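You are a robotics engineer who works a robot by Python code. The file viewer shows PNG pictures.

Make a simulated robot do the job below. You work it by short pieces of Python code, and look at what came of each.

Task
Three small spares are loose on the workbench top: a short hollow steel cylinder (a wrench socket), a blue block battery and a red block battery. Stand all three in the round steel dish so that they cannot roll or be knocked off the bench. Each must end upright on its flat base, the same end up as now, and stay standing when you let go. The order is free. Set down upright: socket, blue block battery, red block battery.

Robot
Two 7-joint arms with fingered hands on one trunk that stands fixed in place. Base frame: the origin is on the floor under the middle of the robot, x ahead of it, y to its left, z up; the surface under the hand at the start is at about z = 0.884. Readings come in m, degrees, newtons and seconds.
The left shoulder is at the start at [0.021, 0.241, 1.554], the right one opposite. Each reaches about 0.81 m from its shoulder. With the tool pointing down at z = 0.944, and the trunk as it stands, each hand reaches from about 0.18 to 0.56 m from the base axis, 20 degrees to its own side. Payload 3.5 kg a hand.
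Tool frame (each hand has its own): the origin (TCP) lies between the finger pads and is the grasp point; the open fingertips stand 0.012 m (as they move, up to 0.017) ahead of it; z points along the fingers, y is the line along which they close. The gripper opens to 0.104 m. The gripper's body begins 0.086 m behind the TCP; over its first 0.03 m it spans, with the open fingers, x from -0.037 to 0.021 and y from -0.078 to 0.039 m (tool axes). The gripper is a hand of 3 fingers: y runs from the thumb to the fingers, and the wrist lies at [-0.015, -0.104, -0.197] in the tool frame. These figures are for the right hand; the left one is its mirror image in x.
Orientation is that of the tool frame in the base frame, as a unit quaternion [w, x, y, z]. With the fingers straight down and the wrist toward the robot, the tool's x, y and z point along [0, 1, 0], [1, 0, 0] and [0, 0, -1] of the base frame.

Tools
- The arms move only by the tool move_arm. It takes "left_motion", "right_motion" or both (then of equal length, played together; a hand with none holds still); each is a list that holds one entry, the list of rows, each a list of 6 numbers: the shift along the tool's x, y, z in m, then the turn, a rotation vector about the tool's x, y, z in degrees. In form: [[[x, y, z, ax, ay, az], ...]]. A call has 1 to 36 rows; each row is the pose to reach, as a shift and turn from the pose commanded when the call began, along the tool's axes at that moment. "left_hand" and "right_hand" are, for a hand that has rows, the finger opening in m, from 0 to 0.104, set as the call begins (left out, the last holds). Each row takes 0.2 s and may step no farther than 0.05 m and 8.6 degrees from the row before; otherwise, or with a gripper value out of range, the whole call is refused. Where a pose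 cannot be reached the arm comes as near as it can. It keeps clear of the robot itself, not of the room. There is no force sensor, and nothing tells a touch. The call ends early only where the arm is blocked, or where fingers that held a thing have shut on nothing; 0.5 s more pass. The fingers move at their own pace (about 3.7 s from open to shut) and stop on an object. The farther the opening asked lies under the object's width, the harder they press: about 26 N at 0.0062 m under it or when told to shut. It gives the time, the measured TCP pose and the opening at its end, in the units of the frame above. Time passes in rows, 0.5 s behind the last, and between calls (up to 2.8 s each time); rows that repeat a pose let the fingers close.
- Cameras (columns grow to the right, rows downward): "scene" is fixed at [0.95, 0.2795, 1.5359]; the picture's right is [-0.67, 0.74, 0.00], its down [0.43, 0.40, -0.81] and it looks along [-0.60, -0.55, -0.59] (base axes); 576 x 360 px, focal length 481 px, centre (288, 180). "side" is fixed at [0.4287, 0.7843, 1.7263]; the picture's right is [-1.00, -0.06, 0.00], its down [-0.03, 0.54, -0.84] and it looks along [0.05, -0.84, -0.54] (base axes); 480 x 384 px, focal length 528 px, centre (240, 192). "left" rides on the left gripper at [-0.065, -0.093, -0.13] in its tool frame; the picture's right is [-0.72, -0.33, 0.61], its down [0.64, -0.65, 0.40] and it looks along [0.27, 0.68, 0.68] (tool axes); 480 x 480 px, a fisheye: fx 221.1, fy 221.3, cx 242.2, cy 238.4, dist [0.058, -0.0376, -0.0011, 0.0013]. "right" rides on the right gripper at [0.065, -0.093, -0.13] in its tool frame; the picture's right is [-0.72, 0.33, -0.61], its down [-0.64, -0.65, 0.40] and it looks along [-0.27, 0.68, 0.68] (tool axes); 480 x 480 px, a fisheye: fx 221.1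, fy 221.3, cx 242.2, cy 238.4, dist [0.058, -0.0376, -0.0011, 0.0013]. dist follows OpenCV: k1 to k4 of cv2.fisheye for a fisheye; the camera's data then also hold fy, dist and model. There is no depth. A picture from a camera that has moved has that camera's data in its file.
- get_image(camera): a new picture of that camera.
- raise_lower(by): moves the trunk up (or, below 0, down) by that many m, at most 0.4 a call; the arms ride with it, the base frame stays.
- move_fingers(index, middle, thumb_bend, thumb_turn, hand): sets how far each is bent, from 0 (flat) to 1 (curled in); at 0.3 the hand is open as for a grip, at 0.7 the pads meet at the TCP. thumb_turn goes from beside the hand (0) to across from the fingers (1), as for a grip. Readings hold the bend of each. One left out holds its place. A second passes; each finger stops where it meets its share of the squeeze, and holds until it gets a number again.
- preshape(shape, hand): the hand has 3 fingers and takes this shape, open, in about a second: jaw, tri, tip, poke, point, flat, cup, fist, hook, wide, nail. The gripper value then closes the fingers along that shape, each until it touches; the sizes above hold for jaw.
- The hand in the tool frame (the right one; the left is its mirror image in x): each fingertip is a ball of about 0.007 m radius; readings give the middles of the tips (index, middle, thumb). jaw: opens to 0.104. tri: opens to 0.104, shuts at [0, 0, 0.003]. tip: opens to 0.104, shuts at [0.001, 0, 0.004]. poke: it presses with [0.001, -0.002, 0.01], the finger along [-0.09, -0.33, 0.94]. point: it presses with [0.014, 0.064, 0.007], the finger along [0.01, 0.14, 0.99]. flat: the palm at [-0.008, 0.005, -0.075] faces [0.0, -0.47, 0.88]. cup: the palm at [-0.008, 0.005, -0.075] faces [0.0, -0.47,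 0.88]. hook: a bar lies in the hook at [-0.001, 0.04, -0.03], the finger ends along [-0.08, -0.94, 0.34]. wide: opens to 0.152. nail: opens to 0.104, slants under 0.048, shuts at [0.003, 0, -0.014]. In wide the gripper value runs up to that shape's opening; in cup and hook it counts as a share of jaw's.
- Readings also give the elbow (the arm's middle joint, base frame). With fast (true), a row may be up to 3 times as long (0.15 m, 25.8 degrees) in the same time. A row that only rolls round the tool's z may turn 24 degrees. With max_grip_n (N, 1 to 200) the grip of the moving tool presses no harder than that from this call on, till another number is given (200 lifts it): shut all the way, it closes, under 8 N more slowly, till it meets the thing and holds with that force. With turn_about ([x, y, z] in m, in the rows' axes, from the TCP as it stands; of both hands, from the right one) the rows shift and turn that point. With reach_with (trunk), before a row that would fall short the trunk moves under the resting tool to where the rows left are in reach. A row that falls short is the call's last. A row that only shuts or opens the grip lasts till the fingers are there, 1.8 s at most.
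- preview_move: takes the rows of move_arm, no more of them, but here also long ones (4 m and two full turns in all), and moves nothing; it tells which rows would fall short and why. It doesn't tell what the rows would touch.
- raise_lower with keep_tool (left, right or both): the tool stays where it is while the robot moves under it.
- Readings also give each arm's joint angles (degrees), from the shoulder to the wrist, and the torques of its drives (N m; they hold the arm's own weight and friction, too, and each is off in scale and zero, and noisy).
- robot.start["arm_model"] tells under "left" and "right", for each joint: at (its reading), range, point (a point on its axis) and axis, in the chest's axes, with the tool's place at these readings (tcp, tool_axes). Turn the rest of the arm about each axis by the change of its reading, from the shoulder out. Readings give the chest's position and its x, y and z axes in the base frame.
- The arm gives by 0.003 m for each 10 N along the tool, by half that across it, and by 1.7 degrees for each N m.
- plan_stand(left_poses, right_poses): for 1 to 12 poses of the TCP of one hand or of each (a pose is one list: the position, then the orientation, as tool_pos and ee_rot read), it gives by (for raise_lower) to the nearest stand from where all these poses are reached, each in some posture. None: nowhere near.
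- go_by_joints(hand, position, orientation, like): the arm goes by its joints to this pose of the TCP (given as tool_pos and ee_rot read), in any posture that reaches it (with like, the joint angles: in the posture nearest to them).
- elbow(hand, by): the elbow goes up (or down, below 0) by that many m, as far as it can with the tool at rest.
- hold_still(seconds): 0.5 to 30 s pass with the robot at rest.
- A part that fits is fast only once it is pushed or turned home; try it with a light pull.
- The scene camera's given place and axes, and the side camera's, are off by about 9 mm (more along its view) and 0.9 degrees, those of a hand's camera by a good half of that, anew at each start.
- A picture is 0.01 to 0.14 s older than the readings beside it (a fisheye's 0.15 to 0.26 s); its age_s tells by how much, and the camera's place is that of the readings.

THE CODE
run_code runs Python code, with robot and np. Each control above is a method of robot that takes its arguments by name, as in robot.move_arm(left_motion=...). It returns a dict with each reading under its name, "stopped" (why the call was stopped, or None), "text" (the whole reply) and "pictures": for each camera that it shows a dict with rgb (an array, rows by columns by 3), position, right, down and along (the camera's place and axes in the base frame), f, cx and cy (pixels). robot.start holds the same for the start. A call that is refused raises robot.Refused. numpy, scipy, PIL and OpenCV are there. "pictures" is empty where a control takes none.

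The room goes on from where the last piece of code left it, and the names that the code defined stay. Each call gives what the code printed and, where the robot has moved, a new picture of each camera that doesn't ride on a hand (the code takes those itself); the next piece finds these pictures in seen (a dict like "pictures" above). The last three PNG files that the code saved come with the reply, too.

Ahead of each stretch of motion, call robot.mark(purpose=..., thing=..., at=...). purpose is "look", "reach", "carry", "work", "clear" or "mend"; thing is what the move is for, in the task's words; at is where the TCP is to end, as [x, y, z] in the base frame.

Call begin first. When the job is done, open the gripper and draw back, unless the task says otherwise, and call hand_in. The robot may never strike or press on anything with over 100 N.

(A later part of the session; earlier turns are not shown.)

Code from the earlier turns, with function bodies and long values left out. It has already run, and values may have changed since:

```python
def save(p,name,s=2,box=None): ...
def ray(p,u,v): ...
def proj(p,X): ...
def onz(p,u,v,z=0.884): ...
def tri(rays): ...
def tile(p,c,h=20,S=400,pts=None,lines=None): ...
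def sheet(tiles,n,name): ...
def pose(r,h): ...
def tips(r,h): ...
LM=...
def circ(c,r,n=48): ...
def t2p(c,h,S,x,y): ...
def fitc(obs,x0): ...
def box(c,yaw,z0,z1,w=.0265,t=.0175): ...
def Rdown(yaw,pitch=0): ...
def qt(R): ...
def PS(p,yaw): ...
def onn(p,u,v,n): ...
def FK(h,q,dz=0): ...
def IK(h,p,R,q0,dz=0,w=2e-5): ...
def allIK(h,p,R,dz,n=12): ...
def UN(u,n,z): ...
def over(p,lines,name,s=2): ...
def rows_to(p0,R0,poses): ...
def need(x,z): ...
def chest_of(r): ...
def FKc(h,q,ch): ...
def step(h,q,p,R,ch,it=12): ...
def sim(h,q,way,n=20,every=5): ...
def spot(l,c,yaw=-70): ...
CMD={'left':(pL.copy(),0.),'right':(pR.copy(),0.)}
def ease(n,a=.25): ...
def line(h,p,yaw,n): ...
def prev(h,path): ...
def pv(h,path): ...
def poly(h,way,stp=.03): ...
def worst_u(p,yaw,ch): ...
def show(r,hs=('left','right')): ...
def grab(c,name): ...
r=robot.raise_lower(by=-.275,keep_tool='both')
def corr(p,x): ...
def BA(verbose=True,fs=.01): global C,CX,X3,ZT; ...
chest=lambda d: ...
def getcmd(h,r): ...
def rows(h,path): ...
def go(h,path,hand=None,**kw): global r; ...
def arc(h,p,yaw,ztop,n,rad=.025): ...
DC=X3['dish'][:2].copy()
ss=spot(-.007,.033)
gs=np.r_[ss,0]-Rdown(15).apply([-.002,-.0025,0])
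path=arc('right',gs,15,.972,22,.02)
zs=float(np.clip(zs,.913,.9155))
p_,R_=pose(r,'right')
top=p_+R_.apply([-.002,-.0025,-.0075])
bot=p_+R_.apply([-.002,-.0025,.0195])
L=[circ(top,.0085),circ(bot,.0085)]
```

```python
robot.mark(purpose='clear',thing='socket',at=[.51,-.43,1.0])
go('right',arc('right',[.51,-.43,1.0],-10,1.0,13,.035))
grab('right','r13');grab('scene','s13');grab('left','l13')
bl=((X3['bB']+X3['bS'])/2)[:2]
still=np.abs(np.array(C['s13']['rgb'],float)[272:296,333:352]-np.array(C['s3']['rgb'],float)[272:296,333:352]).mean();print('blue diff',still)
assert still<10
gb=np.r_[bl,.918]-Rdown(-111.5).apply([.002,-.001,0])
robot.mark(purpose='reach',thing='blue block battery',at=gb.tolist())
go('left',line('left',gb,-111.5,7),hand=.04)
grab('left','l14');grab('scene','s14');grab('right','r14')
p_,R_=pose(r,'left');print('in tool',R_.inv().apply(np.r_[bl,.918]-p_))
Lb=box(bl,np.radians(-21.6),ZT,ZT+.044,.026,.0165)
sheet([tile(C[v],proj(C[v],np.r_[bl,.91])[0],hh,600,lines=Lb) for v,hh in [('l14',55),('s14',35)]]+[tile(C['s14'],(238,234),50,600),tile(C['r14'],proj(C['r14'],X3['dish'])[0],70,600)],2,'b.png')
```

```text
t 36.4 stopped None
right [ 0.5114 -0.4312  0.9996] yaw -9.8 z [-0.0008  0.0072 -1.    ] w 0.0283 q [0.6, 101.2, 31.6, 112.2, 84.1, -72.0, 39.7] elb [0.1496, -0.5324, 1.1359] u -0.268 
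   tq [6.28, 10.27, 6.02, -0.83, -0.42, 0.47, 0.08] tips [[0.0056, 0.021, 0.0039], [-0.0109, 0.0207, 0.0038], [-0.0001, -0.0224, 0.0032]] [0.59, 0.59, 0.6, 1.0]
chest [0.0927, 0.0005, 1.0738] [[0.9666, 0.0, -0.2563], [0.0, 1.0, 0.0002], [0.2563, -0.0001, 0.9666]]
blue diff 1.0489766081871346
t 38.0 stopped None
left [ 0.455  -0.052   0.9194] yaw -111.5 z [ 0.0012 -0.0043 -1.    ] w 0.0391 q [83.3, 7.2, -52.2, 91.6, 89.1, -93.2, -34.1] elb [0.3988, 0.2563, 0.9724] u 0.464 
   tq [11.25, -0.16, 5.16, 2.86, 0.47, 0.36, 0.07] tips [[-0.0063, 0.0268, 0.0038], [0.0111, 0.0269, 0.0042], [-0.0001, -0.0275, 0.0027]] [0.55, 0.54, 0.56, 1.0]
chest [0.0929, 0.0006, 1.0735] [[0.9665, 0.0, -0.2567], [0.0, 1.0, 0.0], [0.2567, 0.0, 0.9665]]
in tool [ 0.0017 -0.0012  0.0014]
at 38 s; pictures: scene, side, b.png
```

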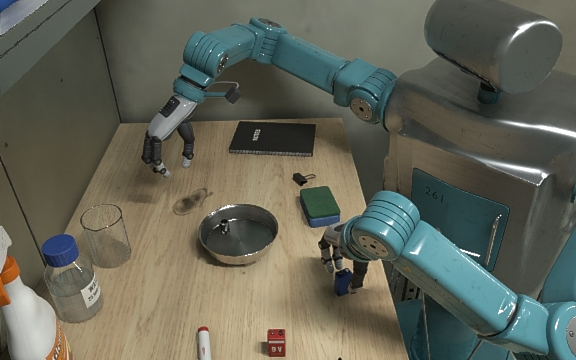

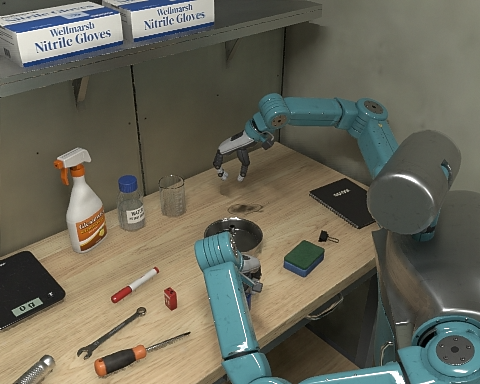

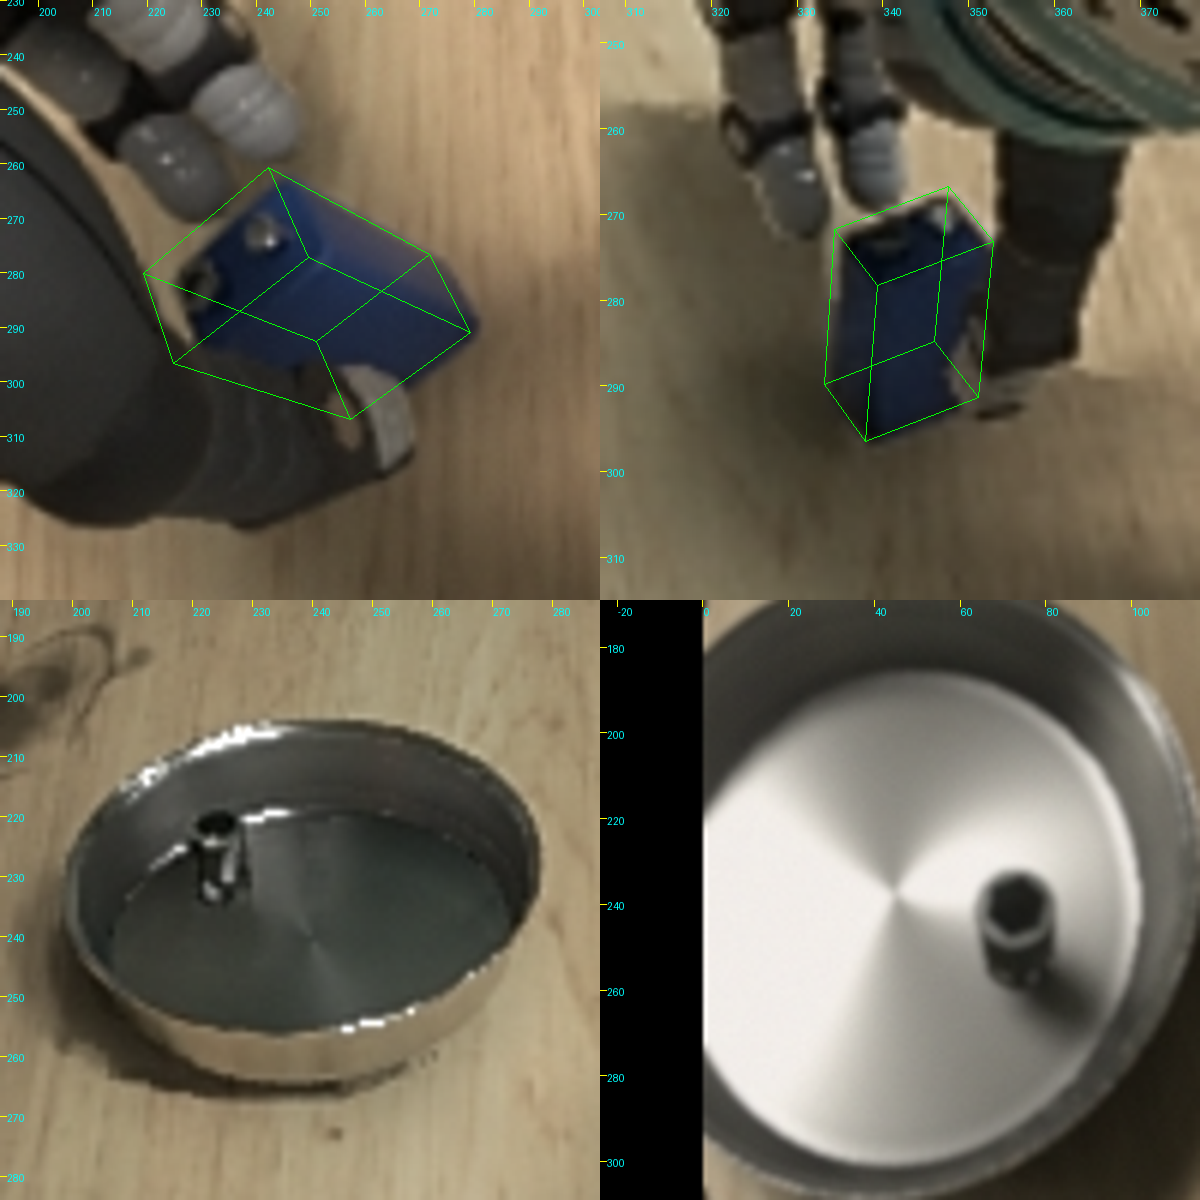

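```python
go('left',[CMD['left']],hand=0.0,max_grip_n=8);R15=r
grab('left','l15');grab('scene','s15')
sheet([tile(C[v],proj(C[v],np.r_[bl,.91])[0],hh,600,lines=l) for l in (Lb,None) for v,hh in [('l15',45),('s15',25)]],2,'b.png')
st,e=tri([ray(C['s14'],223.8,221.2),ray(C['r14'],72.6,241)]);print('socket top',st,e,onz(C['r14'],45,237.5,.895))
```

```text
t 39.9 stopped None
left [ 0.455  -0.0521  0.9192] yaw -111.5 z [ 0.0008 -0.0063 -1.    ] w 0.0124 q [83.2, 7.2, -52.1, 91.6, 89.1, -93.2, -34.1] elb [0.3988, 0.2563, 0.9724] u 0.464 
   tq [12.09, -0.56, 5.08, 2.66, 0.4, 0.33, 0.07] tips [[-0.0058, 0.0149, 0.0042], [0.011, 0.012, 0.0039], [-0.0017, -0.0134, 0.0034]] [0.64, 0.65, 0.65, 1.0]
chest [0.0929, 0.0006, 1.0735] [[0.9665, 0.0, -0.2567], [0.0, 1.0, 0.0], [0.2567, 0.0, 0.9665]]
socket top [ 0.5001 -0.3034  0.9256] [0.00093217456191171, 0.0009321745619116692] [ 0.4951 -0.2672  0.895 ]
at 40 s; pictures: scene, side, b.png
```

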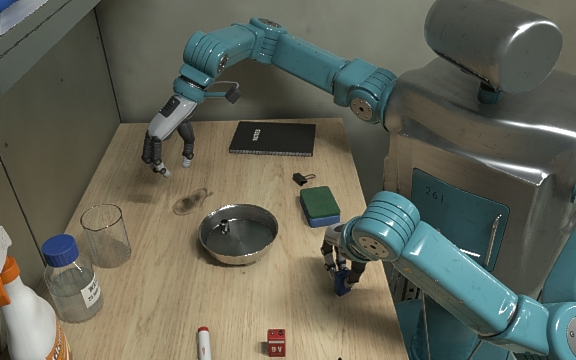

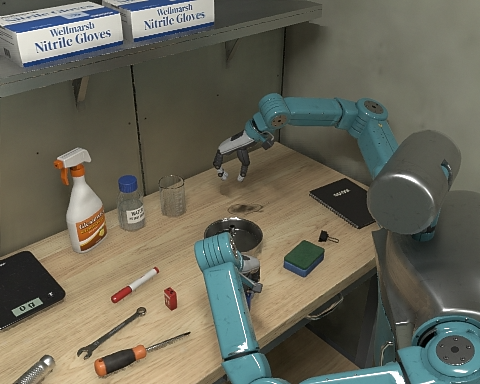

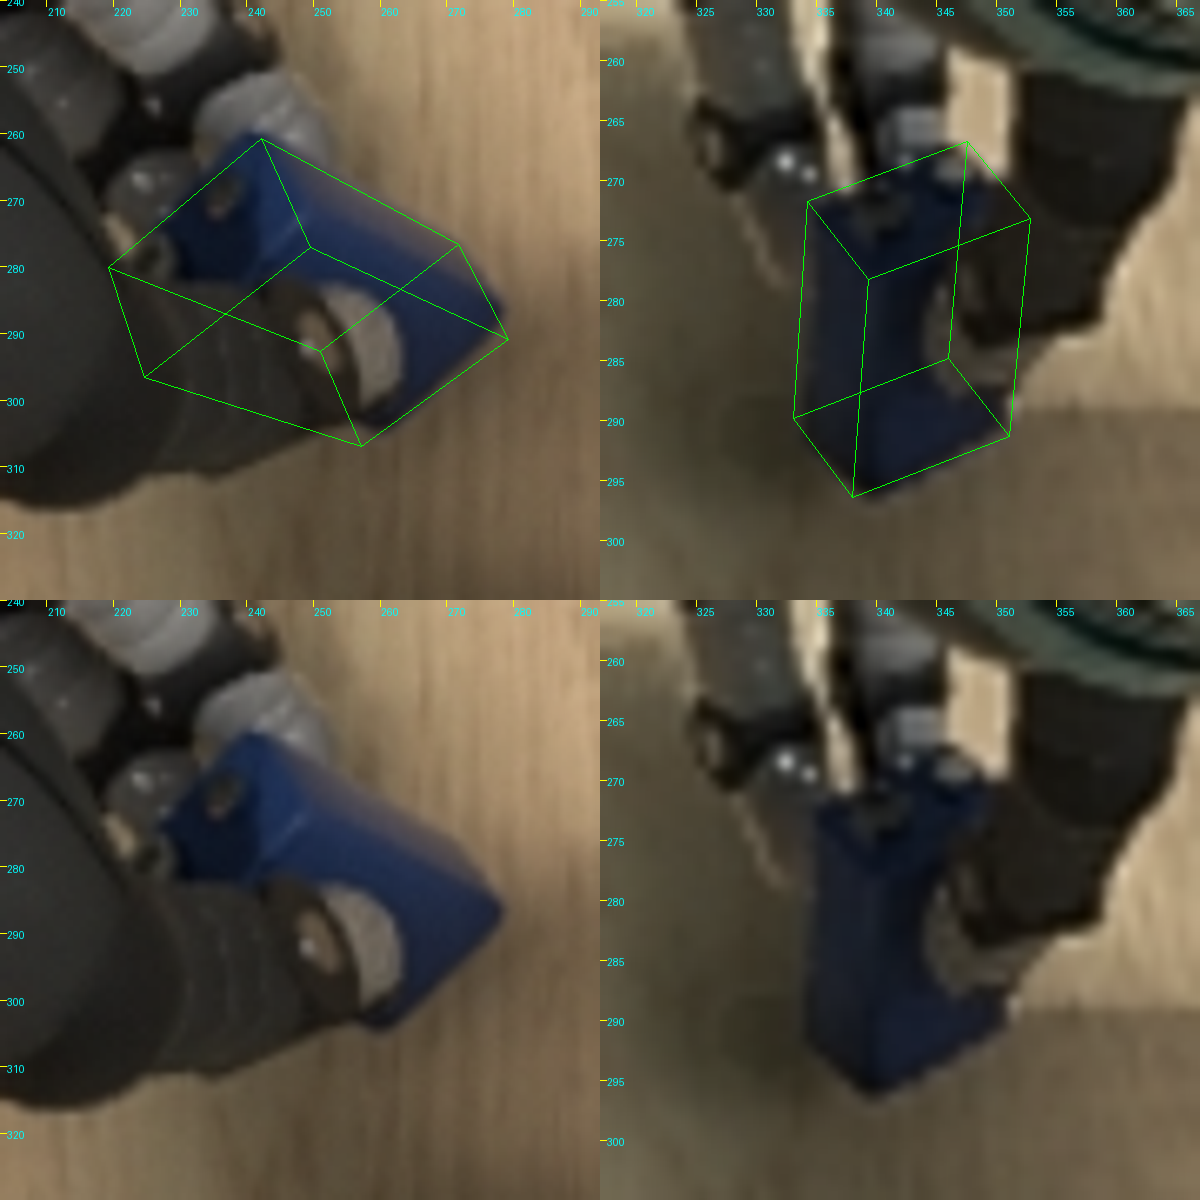

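```python
DC=np.array([.4946,-.2678]);sb=spot(-.022,-.020);sr=spot(.024,-.016);print(sb,sr)
pb=np.r_[sb,.952]-Rdown(-70).apply([.002,0,0])
path=arc('left',pb,-70,.984,19,.018);pv('left',path)
robot.mark(purpose='carry',thing='blue block battery',at=[pb[0],pb[1],.929])
go('left',path);R16=r
grab('left','l16');grab('scene','s16');grab('right','r16');grab('side','d16')
def held(r,dz=.034):
    p_,R_=pose(r,'left');c=p_+R_.apply([.002,0,0]);x=R_.apply([1,0,0]);return c,box(c,np.arctan2(x[1],x[0]),c[2]-dz,c[2]-dz+.043,.025,.016)
c,Lh=held(r)
sheet([tile(C[v],proj(C[v],c-[0,0,.012])[0],hh,600,lines=l,pts=[X3['dish']]) for l in (Lh,None) for v,hh in [('l16',45),('s16',25),('r16',40)]],3,'b.png')
```

```text
[ 0.4671 -0.2565] [ 0.5117 -0.2446]
every row is in reach
t 44.0 stopped None
left [ 0.4654 -0.2578  0.9506] yaw -70.2 z [ 0.003  -0.0056 -1.    ] w 0.0125 q [117.0, -18.3, -88.1, 64.5, 91.6, -57.1, 15.8] elb [0.3852, 0.121, 1.132] u 0.359 
   tq [10.69, 2.85, 6.2, 0.03, -0.05, 0.59, 0.14] tips [[-0.0055, 0.0141, 0.0042], [0.011, 0.012, 0.0039], [-0.0001, -0.0163, 0.0021]] [0.65, 0.66, 0.65, 1.0]
chest [0.0926, -0.0, 1.074] [[0.9663, 0.0, -0.2573], [0.0, 1.0, 0.0], [0.2573, 0.0, 0.9663]]
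at 44 s; pictures: scene, side, b.png
```

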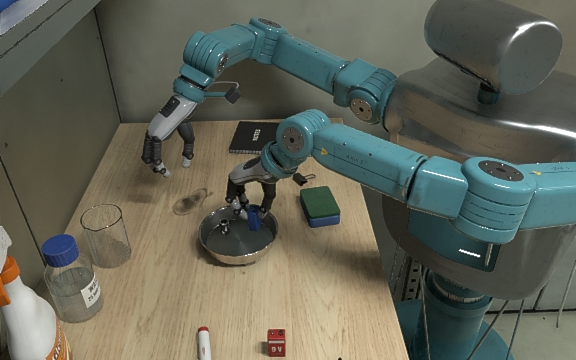

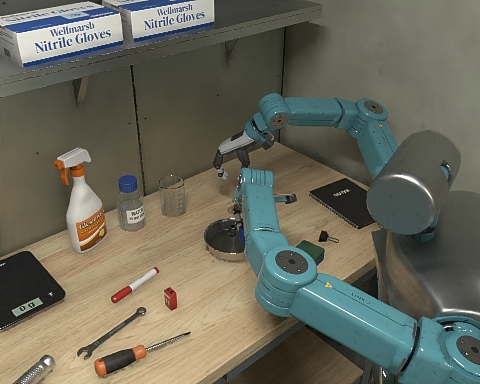

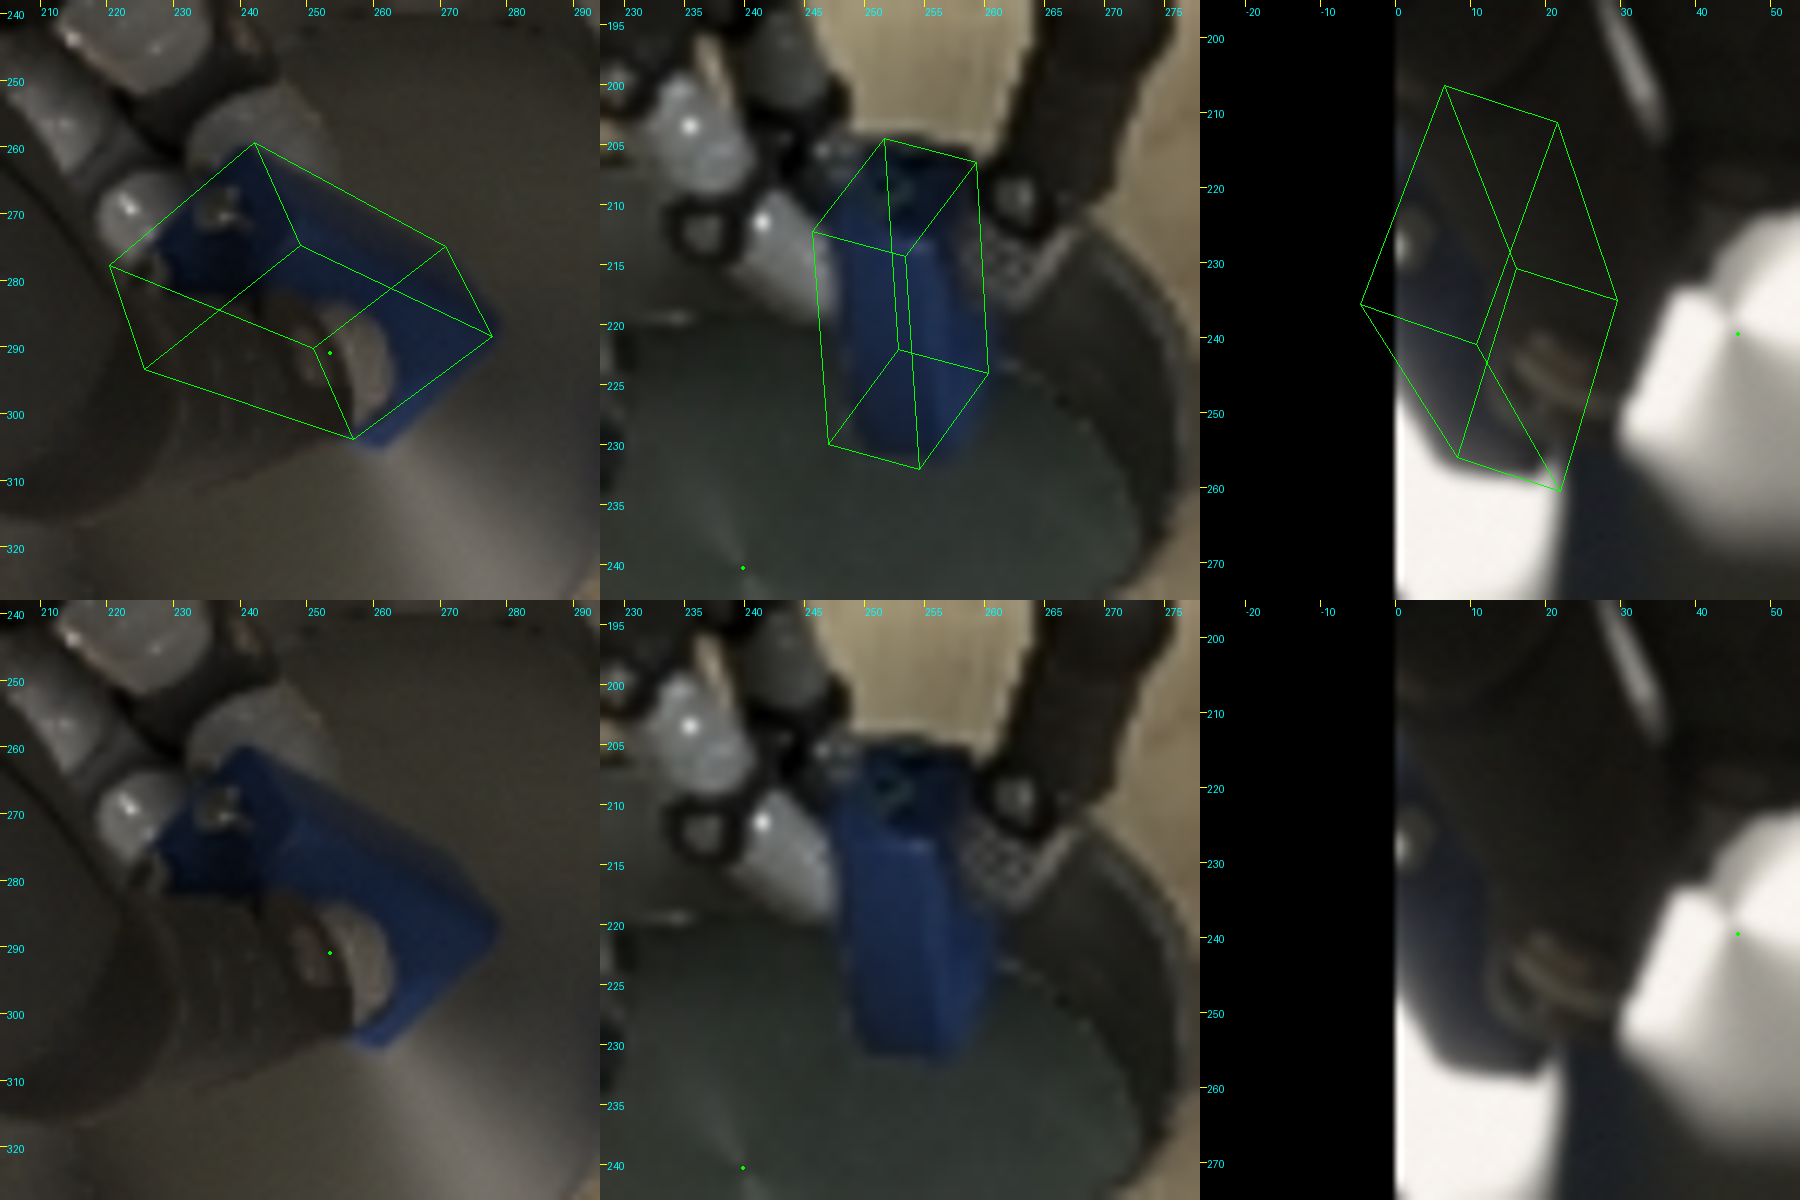

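```python
pb[2]=.9303
go('left',line('left',pb,-70,5));R17=r
grab('left','l17');grab('scene','s17');grab('right','r17')
c,Lh=held(r)
sheet([tile(C[v],proj(C[v],c-[0,0,.012])[0],hh,600,lines=l,pts=[X3['dish']]) for l in (None,) for v,hh in [('l17',45),('s17',25),('r17',40)]],3,'b.png')
```

```text
t 45.4 stopped None
left [ 0.465  -0.2568  0.9308] yaw -70.2 z [ 0.003  -0.0056 -1.    ] w 0.013 q [114.9, -17.9, -89.7, 66.0, 89.5, -55.3, 17.0] elb [0.3857, 0.1243, 1.1132] u 0.362 
   tq [9.76, 2.06, 4.7, -0.53, -0.06, -0.07, -0.09] tips [[-0.0055, 0.0141, 0.0042], [0.011, 0.012, 0.0039], [-0.0001, -0.0163, 0.0021]] [0.65, 0.66, 0.65, 1.0]
chest [0.0923, 0.0001, 1.0741] [[0.9665, 0.0, -0.2568], [0.0, 1.0, -0.0001], [0.2568, 0.0001, 0.9665]]
at 45 s; pictures: scene, side, b.png
```

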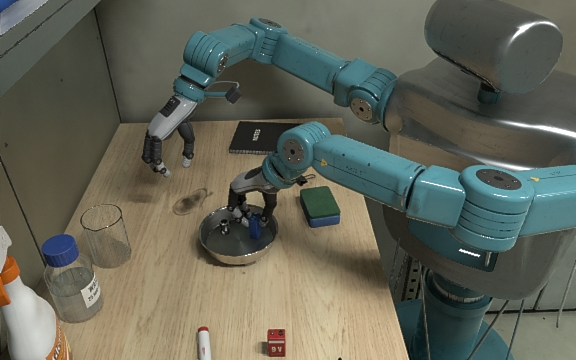

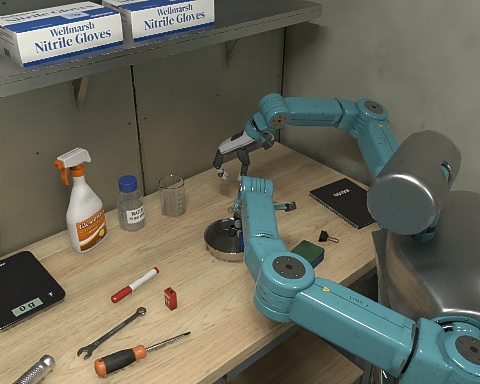

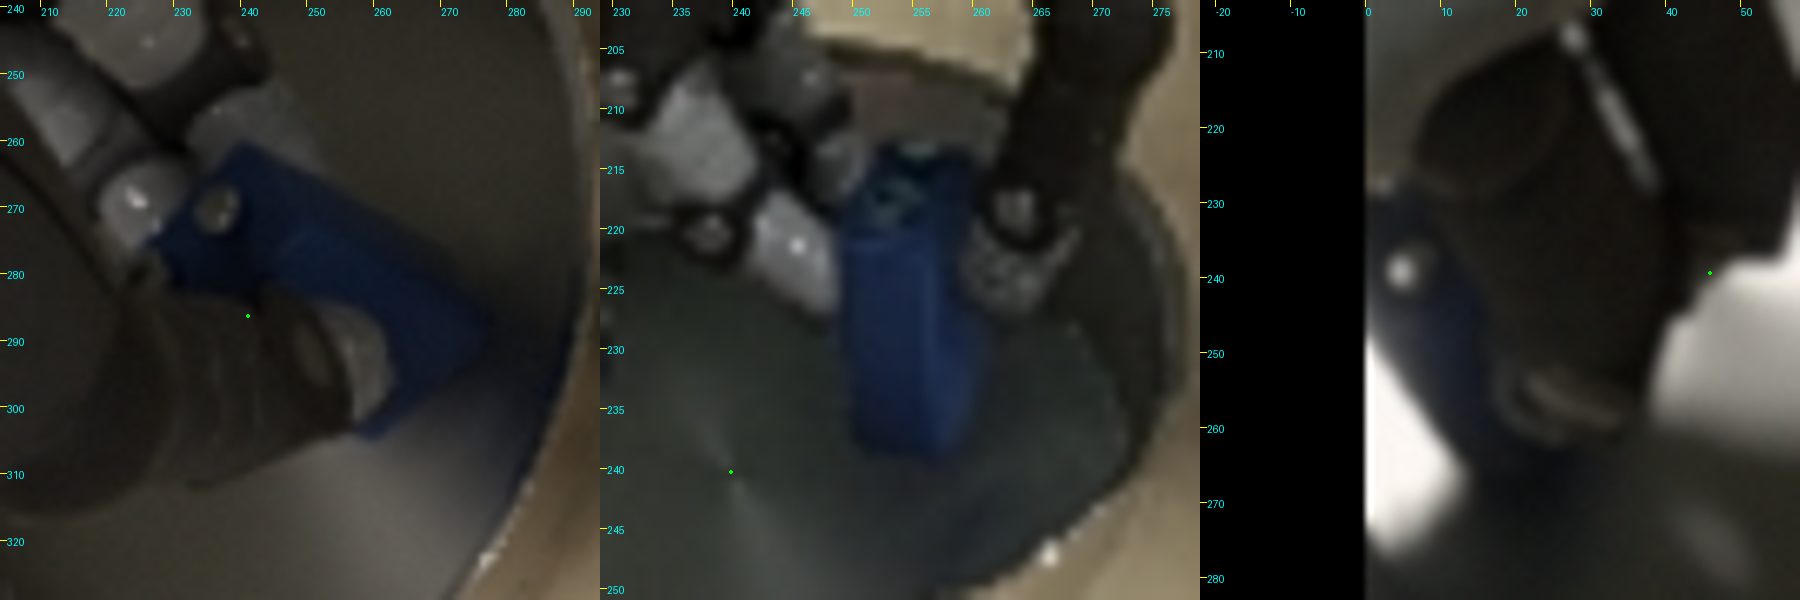

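```python
robot.mark(purpose='clear',thing='blue block battery',at=pb.tolist())
go('left',[CMD['left']],hand=.035)
grab('left','l18');grab('scene','s18');grab('right','r18');grab('side','d18')
rd=((X3['rB']+X3['rS'])/2)[:2];Lr=box(rd,np.radians(132.7),ZT,ZT+.043,.025,.016)
sheet([tile(C[v],proj(C[v],c-[0,0,.012])[0],hh,600,pts=[X3['dish']]) for v,hh in [('l18',55),('s18',40),('r18',50)]]+[tile(C[v],proj(C[v],np.r_[rd,.91])[0],20,600,lines=Lr) for v in('s18','d18','l13')],3,'b.png')
gr=np.r_[rd,.919]-Rdown(42.7).apply([.002,-.0003,0])
path=arc('left',gr,42.7,.982,30,.018);print(np.array([[*p,y] for p,y in path]));pv('left',path)
```

```text
t 46.7 stopped None
left [ 0.4645 -0.2581  0.9308] yaw -70.2 z [ 0.003  -0.0056 -1.    ] w 0.0344 q [114.8, -17.9, -89.8, 65.9, 89.5, -55.3, 16.9] elb [0.3842, 0.1202, 1.1145] u 0.358 
   tq [11.08, 1.98, 5.62, -0.37, 0.05, 0.55, 0.12] tips [[-0.0058, 0.0244, 0.0051], [0.0114, 0.0241, 0.0044], [-0.0003, -0.0262, 0.0024]] [0.57, 0.57, 0.57, 1.0]
chest [0.0926, -0.0, 1.074] [[0.9663, 0.0, -0.2573], [0.0, 1.0, 0.0], [0.2573, 0.0, 0.9663]]
[[  0.4652  -0.2572   0.9326 -70.    ]
 [  0.4652  -0.2572   0.9364 -70.    ]
 [  0.4652  -0.2572   0.9416 -70.    ]
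 [  0.4652  -0.2572   0.9482 -70.    ]
 [  0.4652  -0.2572   0.9563 -70.    ]
 [  0.4653  -0.2571   0.9658 -69.9544]
 [  0.4688  -0.2525   0.9756 -67.4262]
 [  0.4777  -0.2409   0.9809 -61.0292]
 [  0.488   -0.2273   0.982  -53.5718]
 [  0.4985  -0.2137   0.982  -46.0543]
 [  0.5089  -0.2      0.982  -38.5368]
 [  0.5194  -0.1863   0.982  -31.0193]
 [  0.5298  -0.1726   0.982  -23.5019]
 [  0.5402  -0.159    0.982  -15.9844]
 [  0.5507  -0.1453   0.982   -8.4669]
 [  0.5611  -0.1316   0.982   -0.9494]
 [  0.5716  -0.1179   0.982    6.5681]
 [  0.582   -0.1043   0.982   14.0856]
 [  0.5924  -0.0906   0.982   21.603 ]
 [  0.6029  -0.0769   0.9819  29.1193]
 [  0.613   -0.0636   0.9796  36.4104]
 [  0.6203  -0.0542   0.9722  41.6254]
 [  0.6217  -0.0522   0.9616  42.7   ]
 [  0.6217  -0.0522   0.9513  42.7   ]
 [  0.6217  -0.0522   0.9423  42.7   ]
 [  0.6217  -0.0522   0.9348  42.7   ]
 [  0.6217  -0.0522   0.9287  42.7   ]
 [  0.6217  -0.0522   0.924   42.7   ]
 [  0.6217  -0.0522   0.9208  42.7   ]
 [  0.6217  -0.0522   0.919   42.7   ]]
every row is in reach
at 47 s; pictures: scene, side, b.png
```

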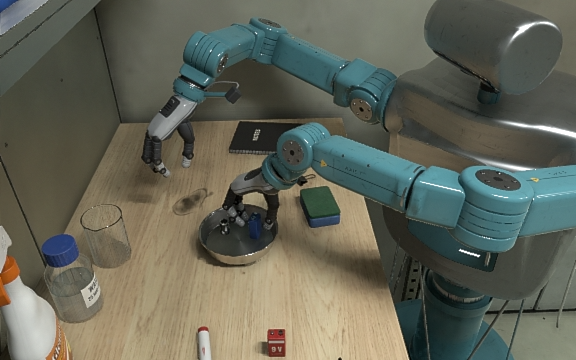

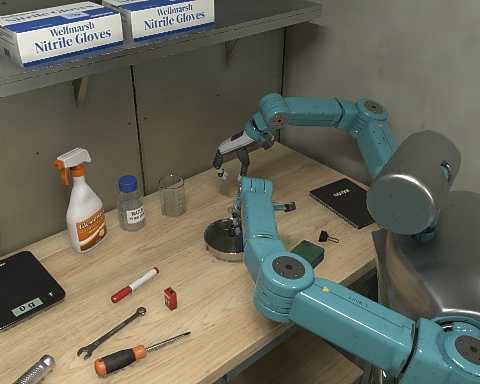

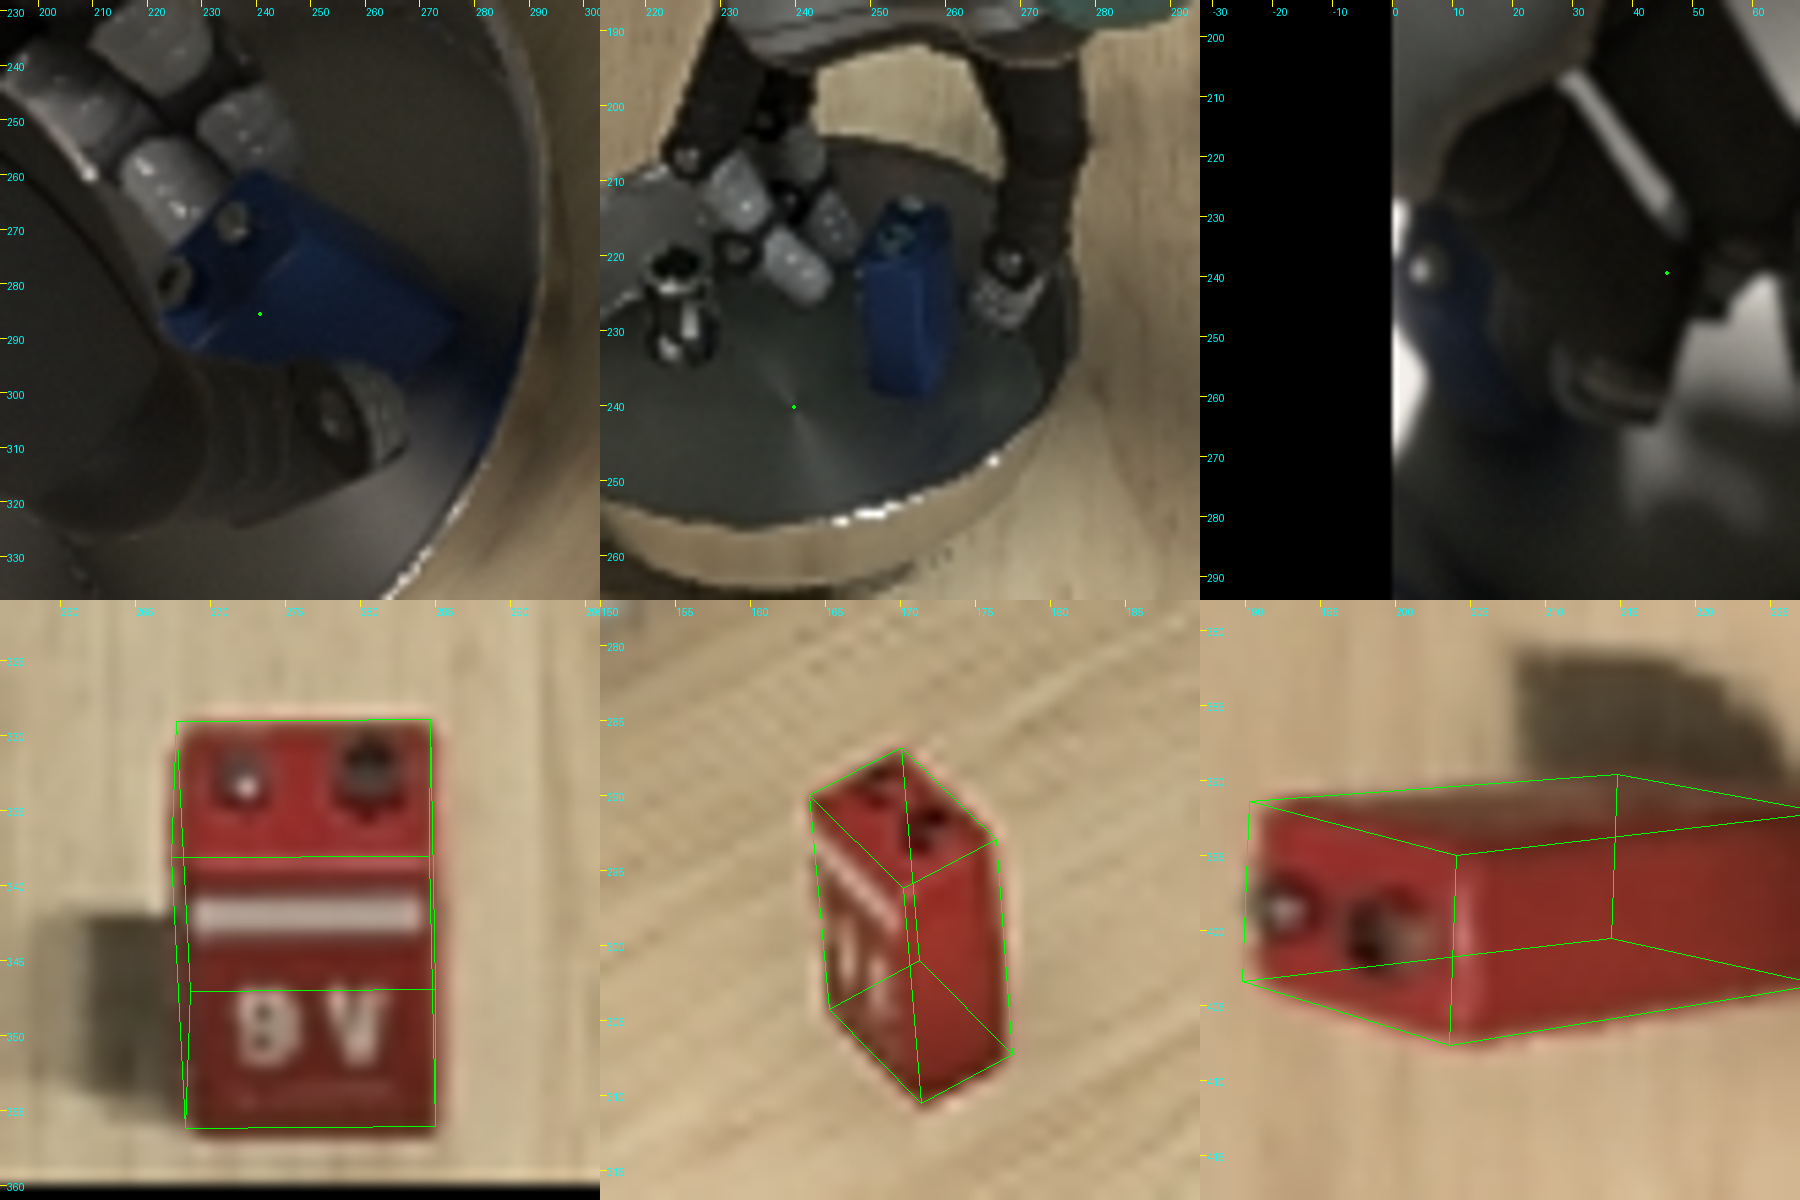

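```python
robot.mark(purpose='reach',thing='red block battery',at=gr.tolist())
go('left',path)
grab('left','l19');grab('scene','s19');grab('right','r19');grab('side','d19')
p_,R_=pose(r,'left');print('in tool',R_.inv().apply(np.r_[rd,.919]-p_))
sheet([tile(C[v],proj(C[v],np.r_[rd,.91])[0],hh,600,lines=Lr,pts=tips(r,'left')) for v,hh in[('l19',50),('s19',30),('d19',25),('r19',25)]],2,'b.png')
```

```text
t 53.0 stopped None
left [ 0.6195 -0.0531  0.9186] yaw 42.5 z [-0.0008 -0.0018 -1.    ] w 0.0343 q [115.0, -16.5, -97.2, 48.8, 68.3, -99.2, 104.4] elb [0.3935, 0.1289, 1.1136] u 0.37 
   tq [12.49, 2.22, 3.56, -0.4, -0.46, -0.17, 0.19] tips [[-0.0058, 0.0244, 0.0051], [0.0115, 0.0249, 0.0042], [-0.0003, -0.0262, 0.0024]] [0.57, 0.57, 0.57, 1.0]
chest [0.0925, -0.0, 1.0744] [[0.9665, 0.0, -0.2568], [0.0, 1.0, 0.0], [0.2568, 0.0, 0.9665]]
in tool [ 0.0011  0.002  -0.0004]
at 53 s; pictures: scene, side, b.png
```

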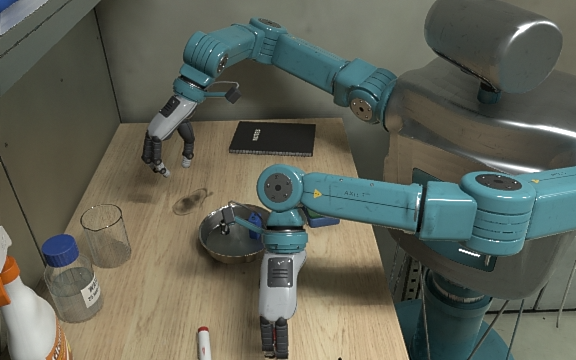

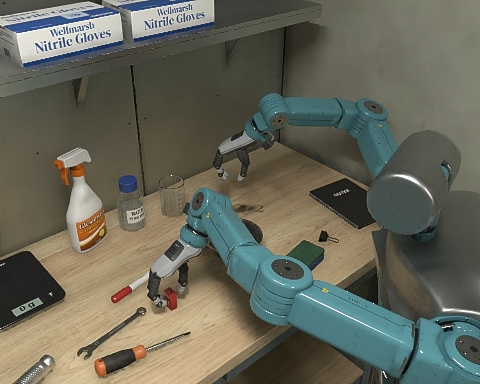

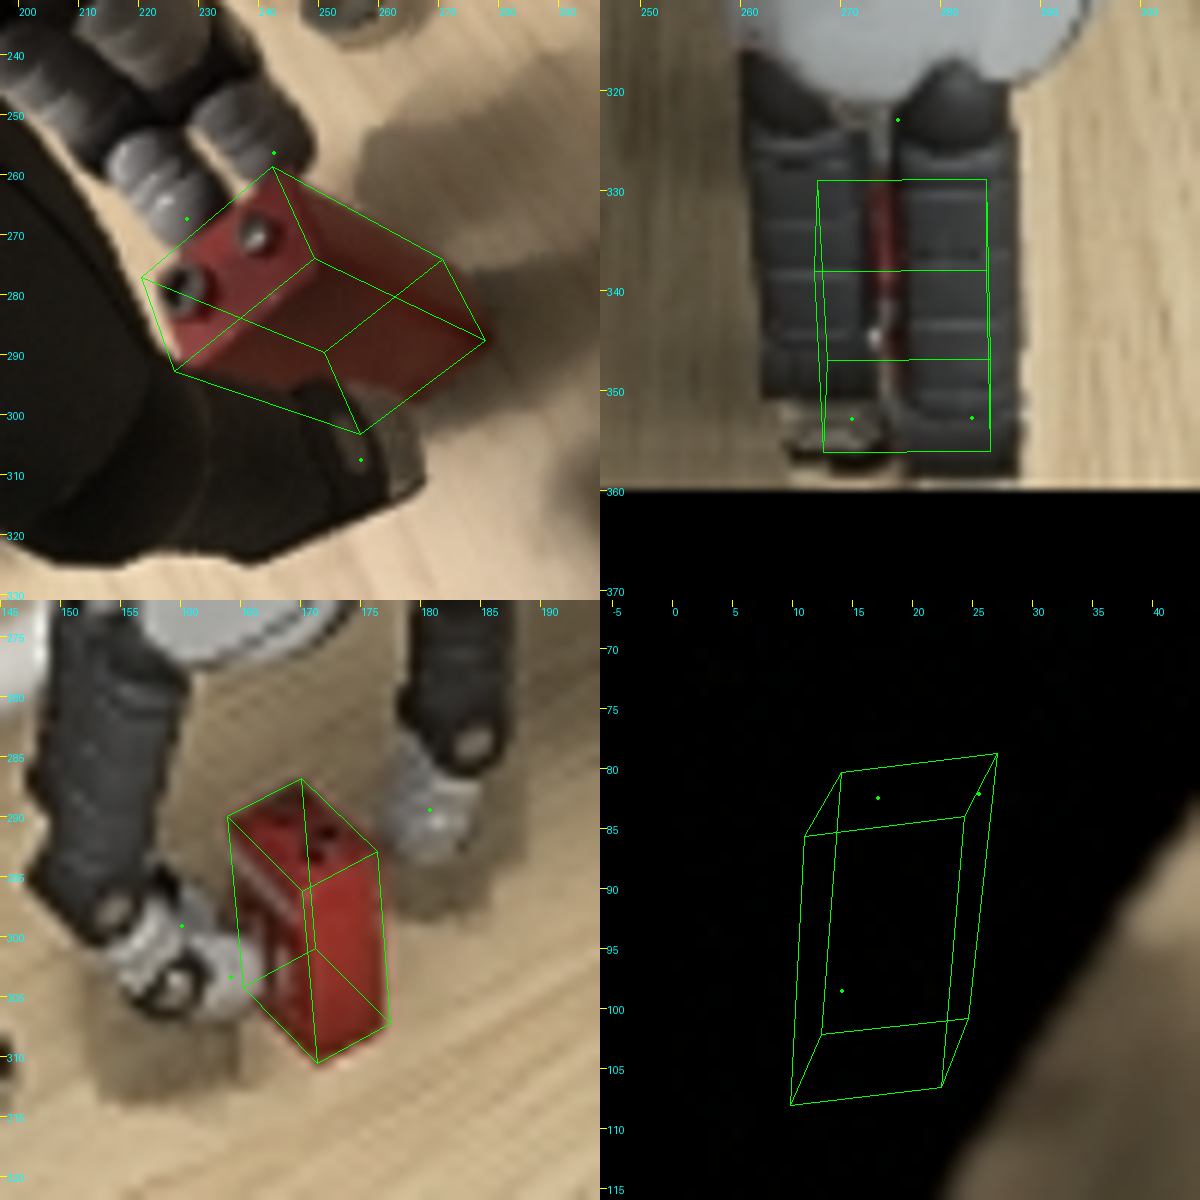

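```python
go('left',[CMD['left']],hand=0.0,max_grip_n=8);R20=r
grab('left','l20');grab('side','d20');grab('right','r20')
sheet([tile(C[v],proj(C[v],np.r_[rd,.91])[0],hh,600,lines=Lr) for v,hh in[('l20',50),('d20',25)]]+[tile(C['r20'],(60,240),70,600)],3,'b.png')
for yaw,(l,cc) in [(-70,(.024,-.016)),(-60,(.022,-.02)),(-50,(.022,-.02))]:
    s_=spot(l,cc);R_=Rdown(yaw);p_=np.r_[s_,.93]-R_.apply([.002,0,0])
    print(yaw,s_,'socket',R_.inv().apply(st-p_),'blue corners',R_.inv().apply(box(np.array([.466,-.256]),np.radians(15),.9,.94)[1][:4]-p_)[:,:2].round(3).tolist(),'thumb r',np.linalg.norm((p_+R_.apply([0,-.034,0]))[:2]-DC),'finger r',np.linalg.norm((p_+R_.apply([.018,.036,0]))[:2]-DC))
```

```text
t 54.7 stopped None
left [ 0.6194 -0.0532  0.9189] yaw 42.5 z [-0.0008 -0.0018 -1.    ] w 0.0141 q [115.0, -16.5, -97.2, 48.8, 68.3, -99.2, 104.4] elb [0.3935, 0.1289, 1.1136] u 0.37 
   tq [13.09, 1.75, 3.36, -0.58, -0.44, -0.15, 0.13] tips [[-0.0062, 0.0149, 0.0028], [0.0108, 0.0138, 0.0044], [0.0002, -0.0137, 0.0024]] [0.65, 0.64, 0.65, 1.0]
chest [0.0924, -0.0, 1.0744] [[0.9665, 0.0, -0.2568], [0.0, 1.0, 0.0], [0.2568, 0.0, 0.9665]]
-70 [ 0.5117 -0.2446] socket [-0.029   0.0513  0.0044] blue corners [[-0.031, -0.012], [-0.032, 0.005], [-0.059, 0.003], [-0.057, -0.015]] thumb r 0.05462600113499067 finger r 0.04472135954999572
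-60 [ 0.5084 -0.2415] socket [-0.0362  0.0494  0.0044] blue corners [[-0.027, -0.014], [-0.031, 0.003], [-0.057, -0.004], [-0.053, -0.021]] thumb r 0.05498186913727515 finger r 0.045797107342213955
-50 [ 0.5084 -0.2415] socket [-0.0442  0.042   0.0044] blue corners [[-0.024, -0.018], [-0.032, -0.003], [-0.056, -0.014], [-0.048, -0.03]] thumb r 0.05196407670456987 finger r 0.05005036493231464
at 55 s; pictures: scene, side, b.png
```

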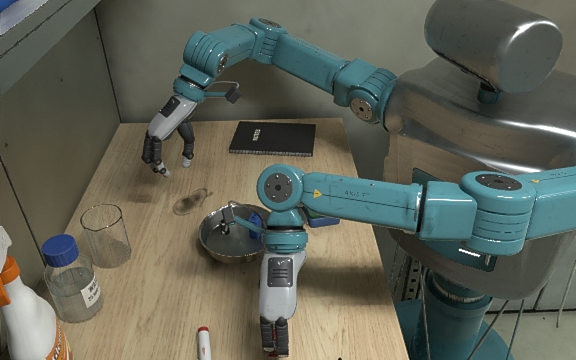

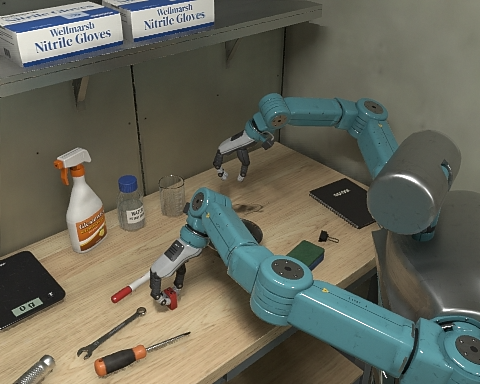

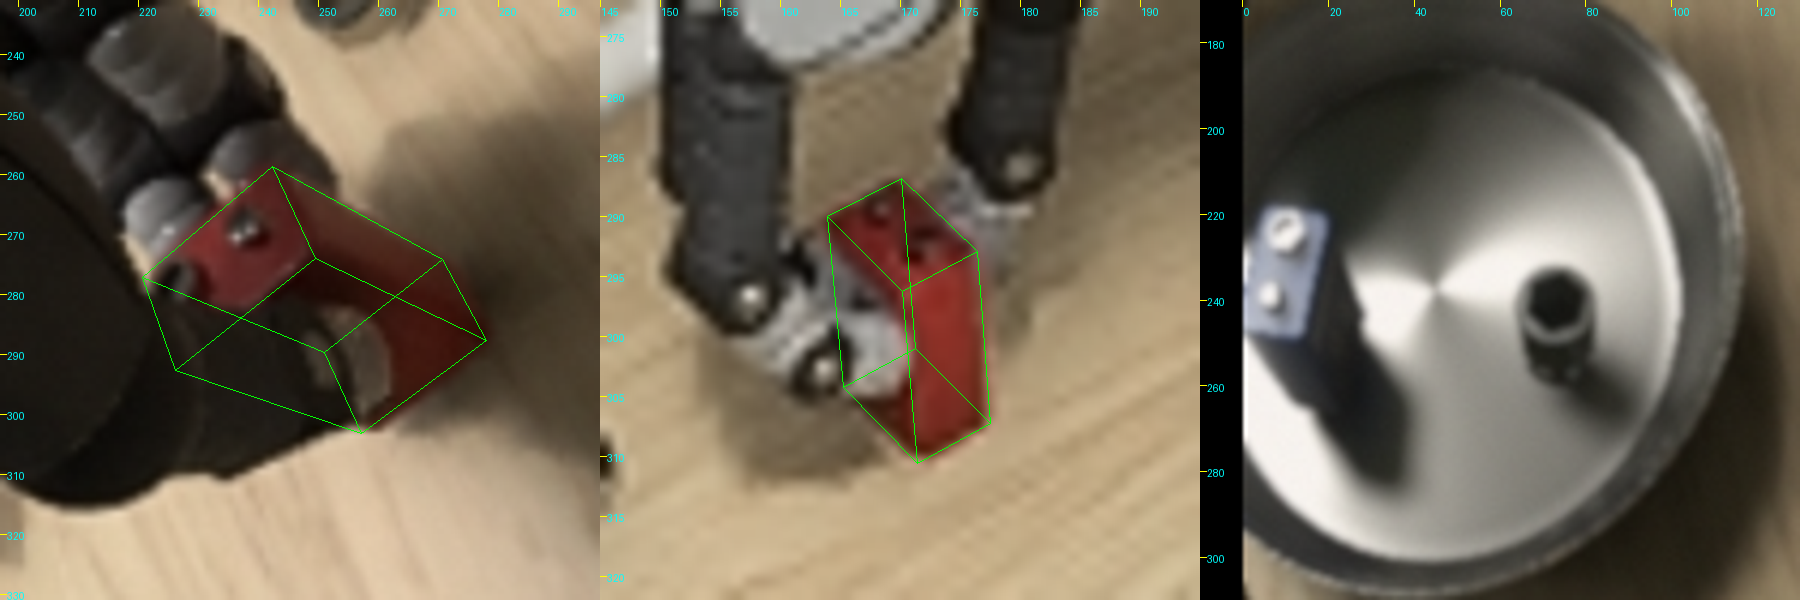

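```python
sr=spot(.026,-.016);pr=np.r_[sr,.958]-Rdown(-66).apply([.002,0,0])
path=arc('left',pr,-66,.984,27,.018);print(np.abs(np.diff([y for p,y in path])).max());pv('left',path+[([*pr[:2],.93],-66)])
robot.mark(purpose='carry',thing='red block battery',at=[pr[0],pr[1],.930])
go('left',path);R21=r
grab('left','l21');grab('scene','s21');grab('right','r21')
c,Lh=held(r);print(pr)
sheet([tile(C[v],proj(C[v],c-[0,0,.012])[0],hh,600,lines=l,pts=[X3['dish']]) for l in (Lh,None) for v,hh in [('l21',70),('s21',40),('r21',55)]],3,'b.png')
```

```text
7.707392264329684
every row is in reach
t 60.4 stopped None
left [ 0.5111 -0.2446  0.9585] yaw -65.9 z [-0.0035 -0.0028 -1.    ] w 0.0155 q [115.6, -18.9, -86.5, 55.0, 92.3, -59.2, 10.3] elb [0.3802, 0.1171, 1.12] u 0.353 
   tq [11.51, 2.01, 5.04, 0.39, 0.04, 0.55, 0.03] tips [[-0.0062, 0.0149, 0.0028], [0.0108, 0.0138, 0.0044], [-0.0002, -0.0138, 0.0035]] [0.65, 0.65, 0.65, 1.0]
chest [0.0926, -0.0009, 1.0742] [[0.9666, 0.0, -0.2561], [0.0, 1.0, 0.0], [0.2561, 0.0, 0.9666]]
[ 0.5117 -0.2447  0.958 ]
at 60 s; pictures: scene, side, b.png
```

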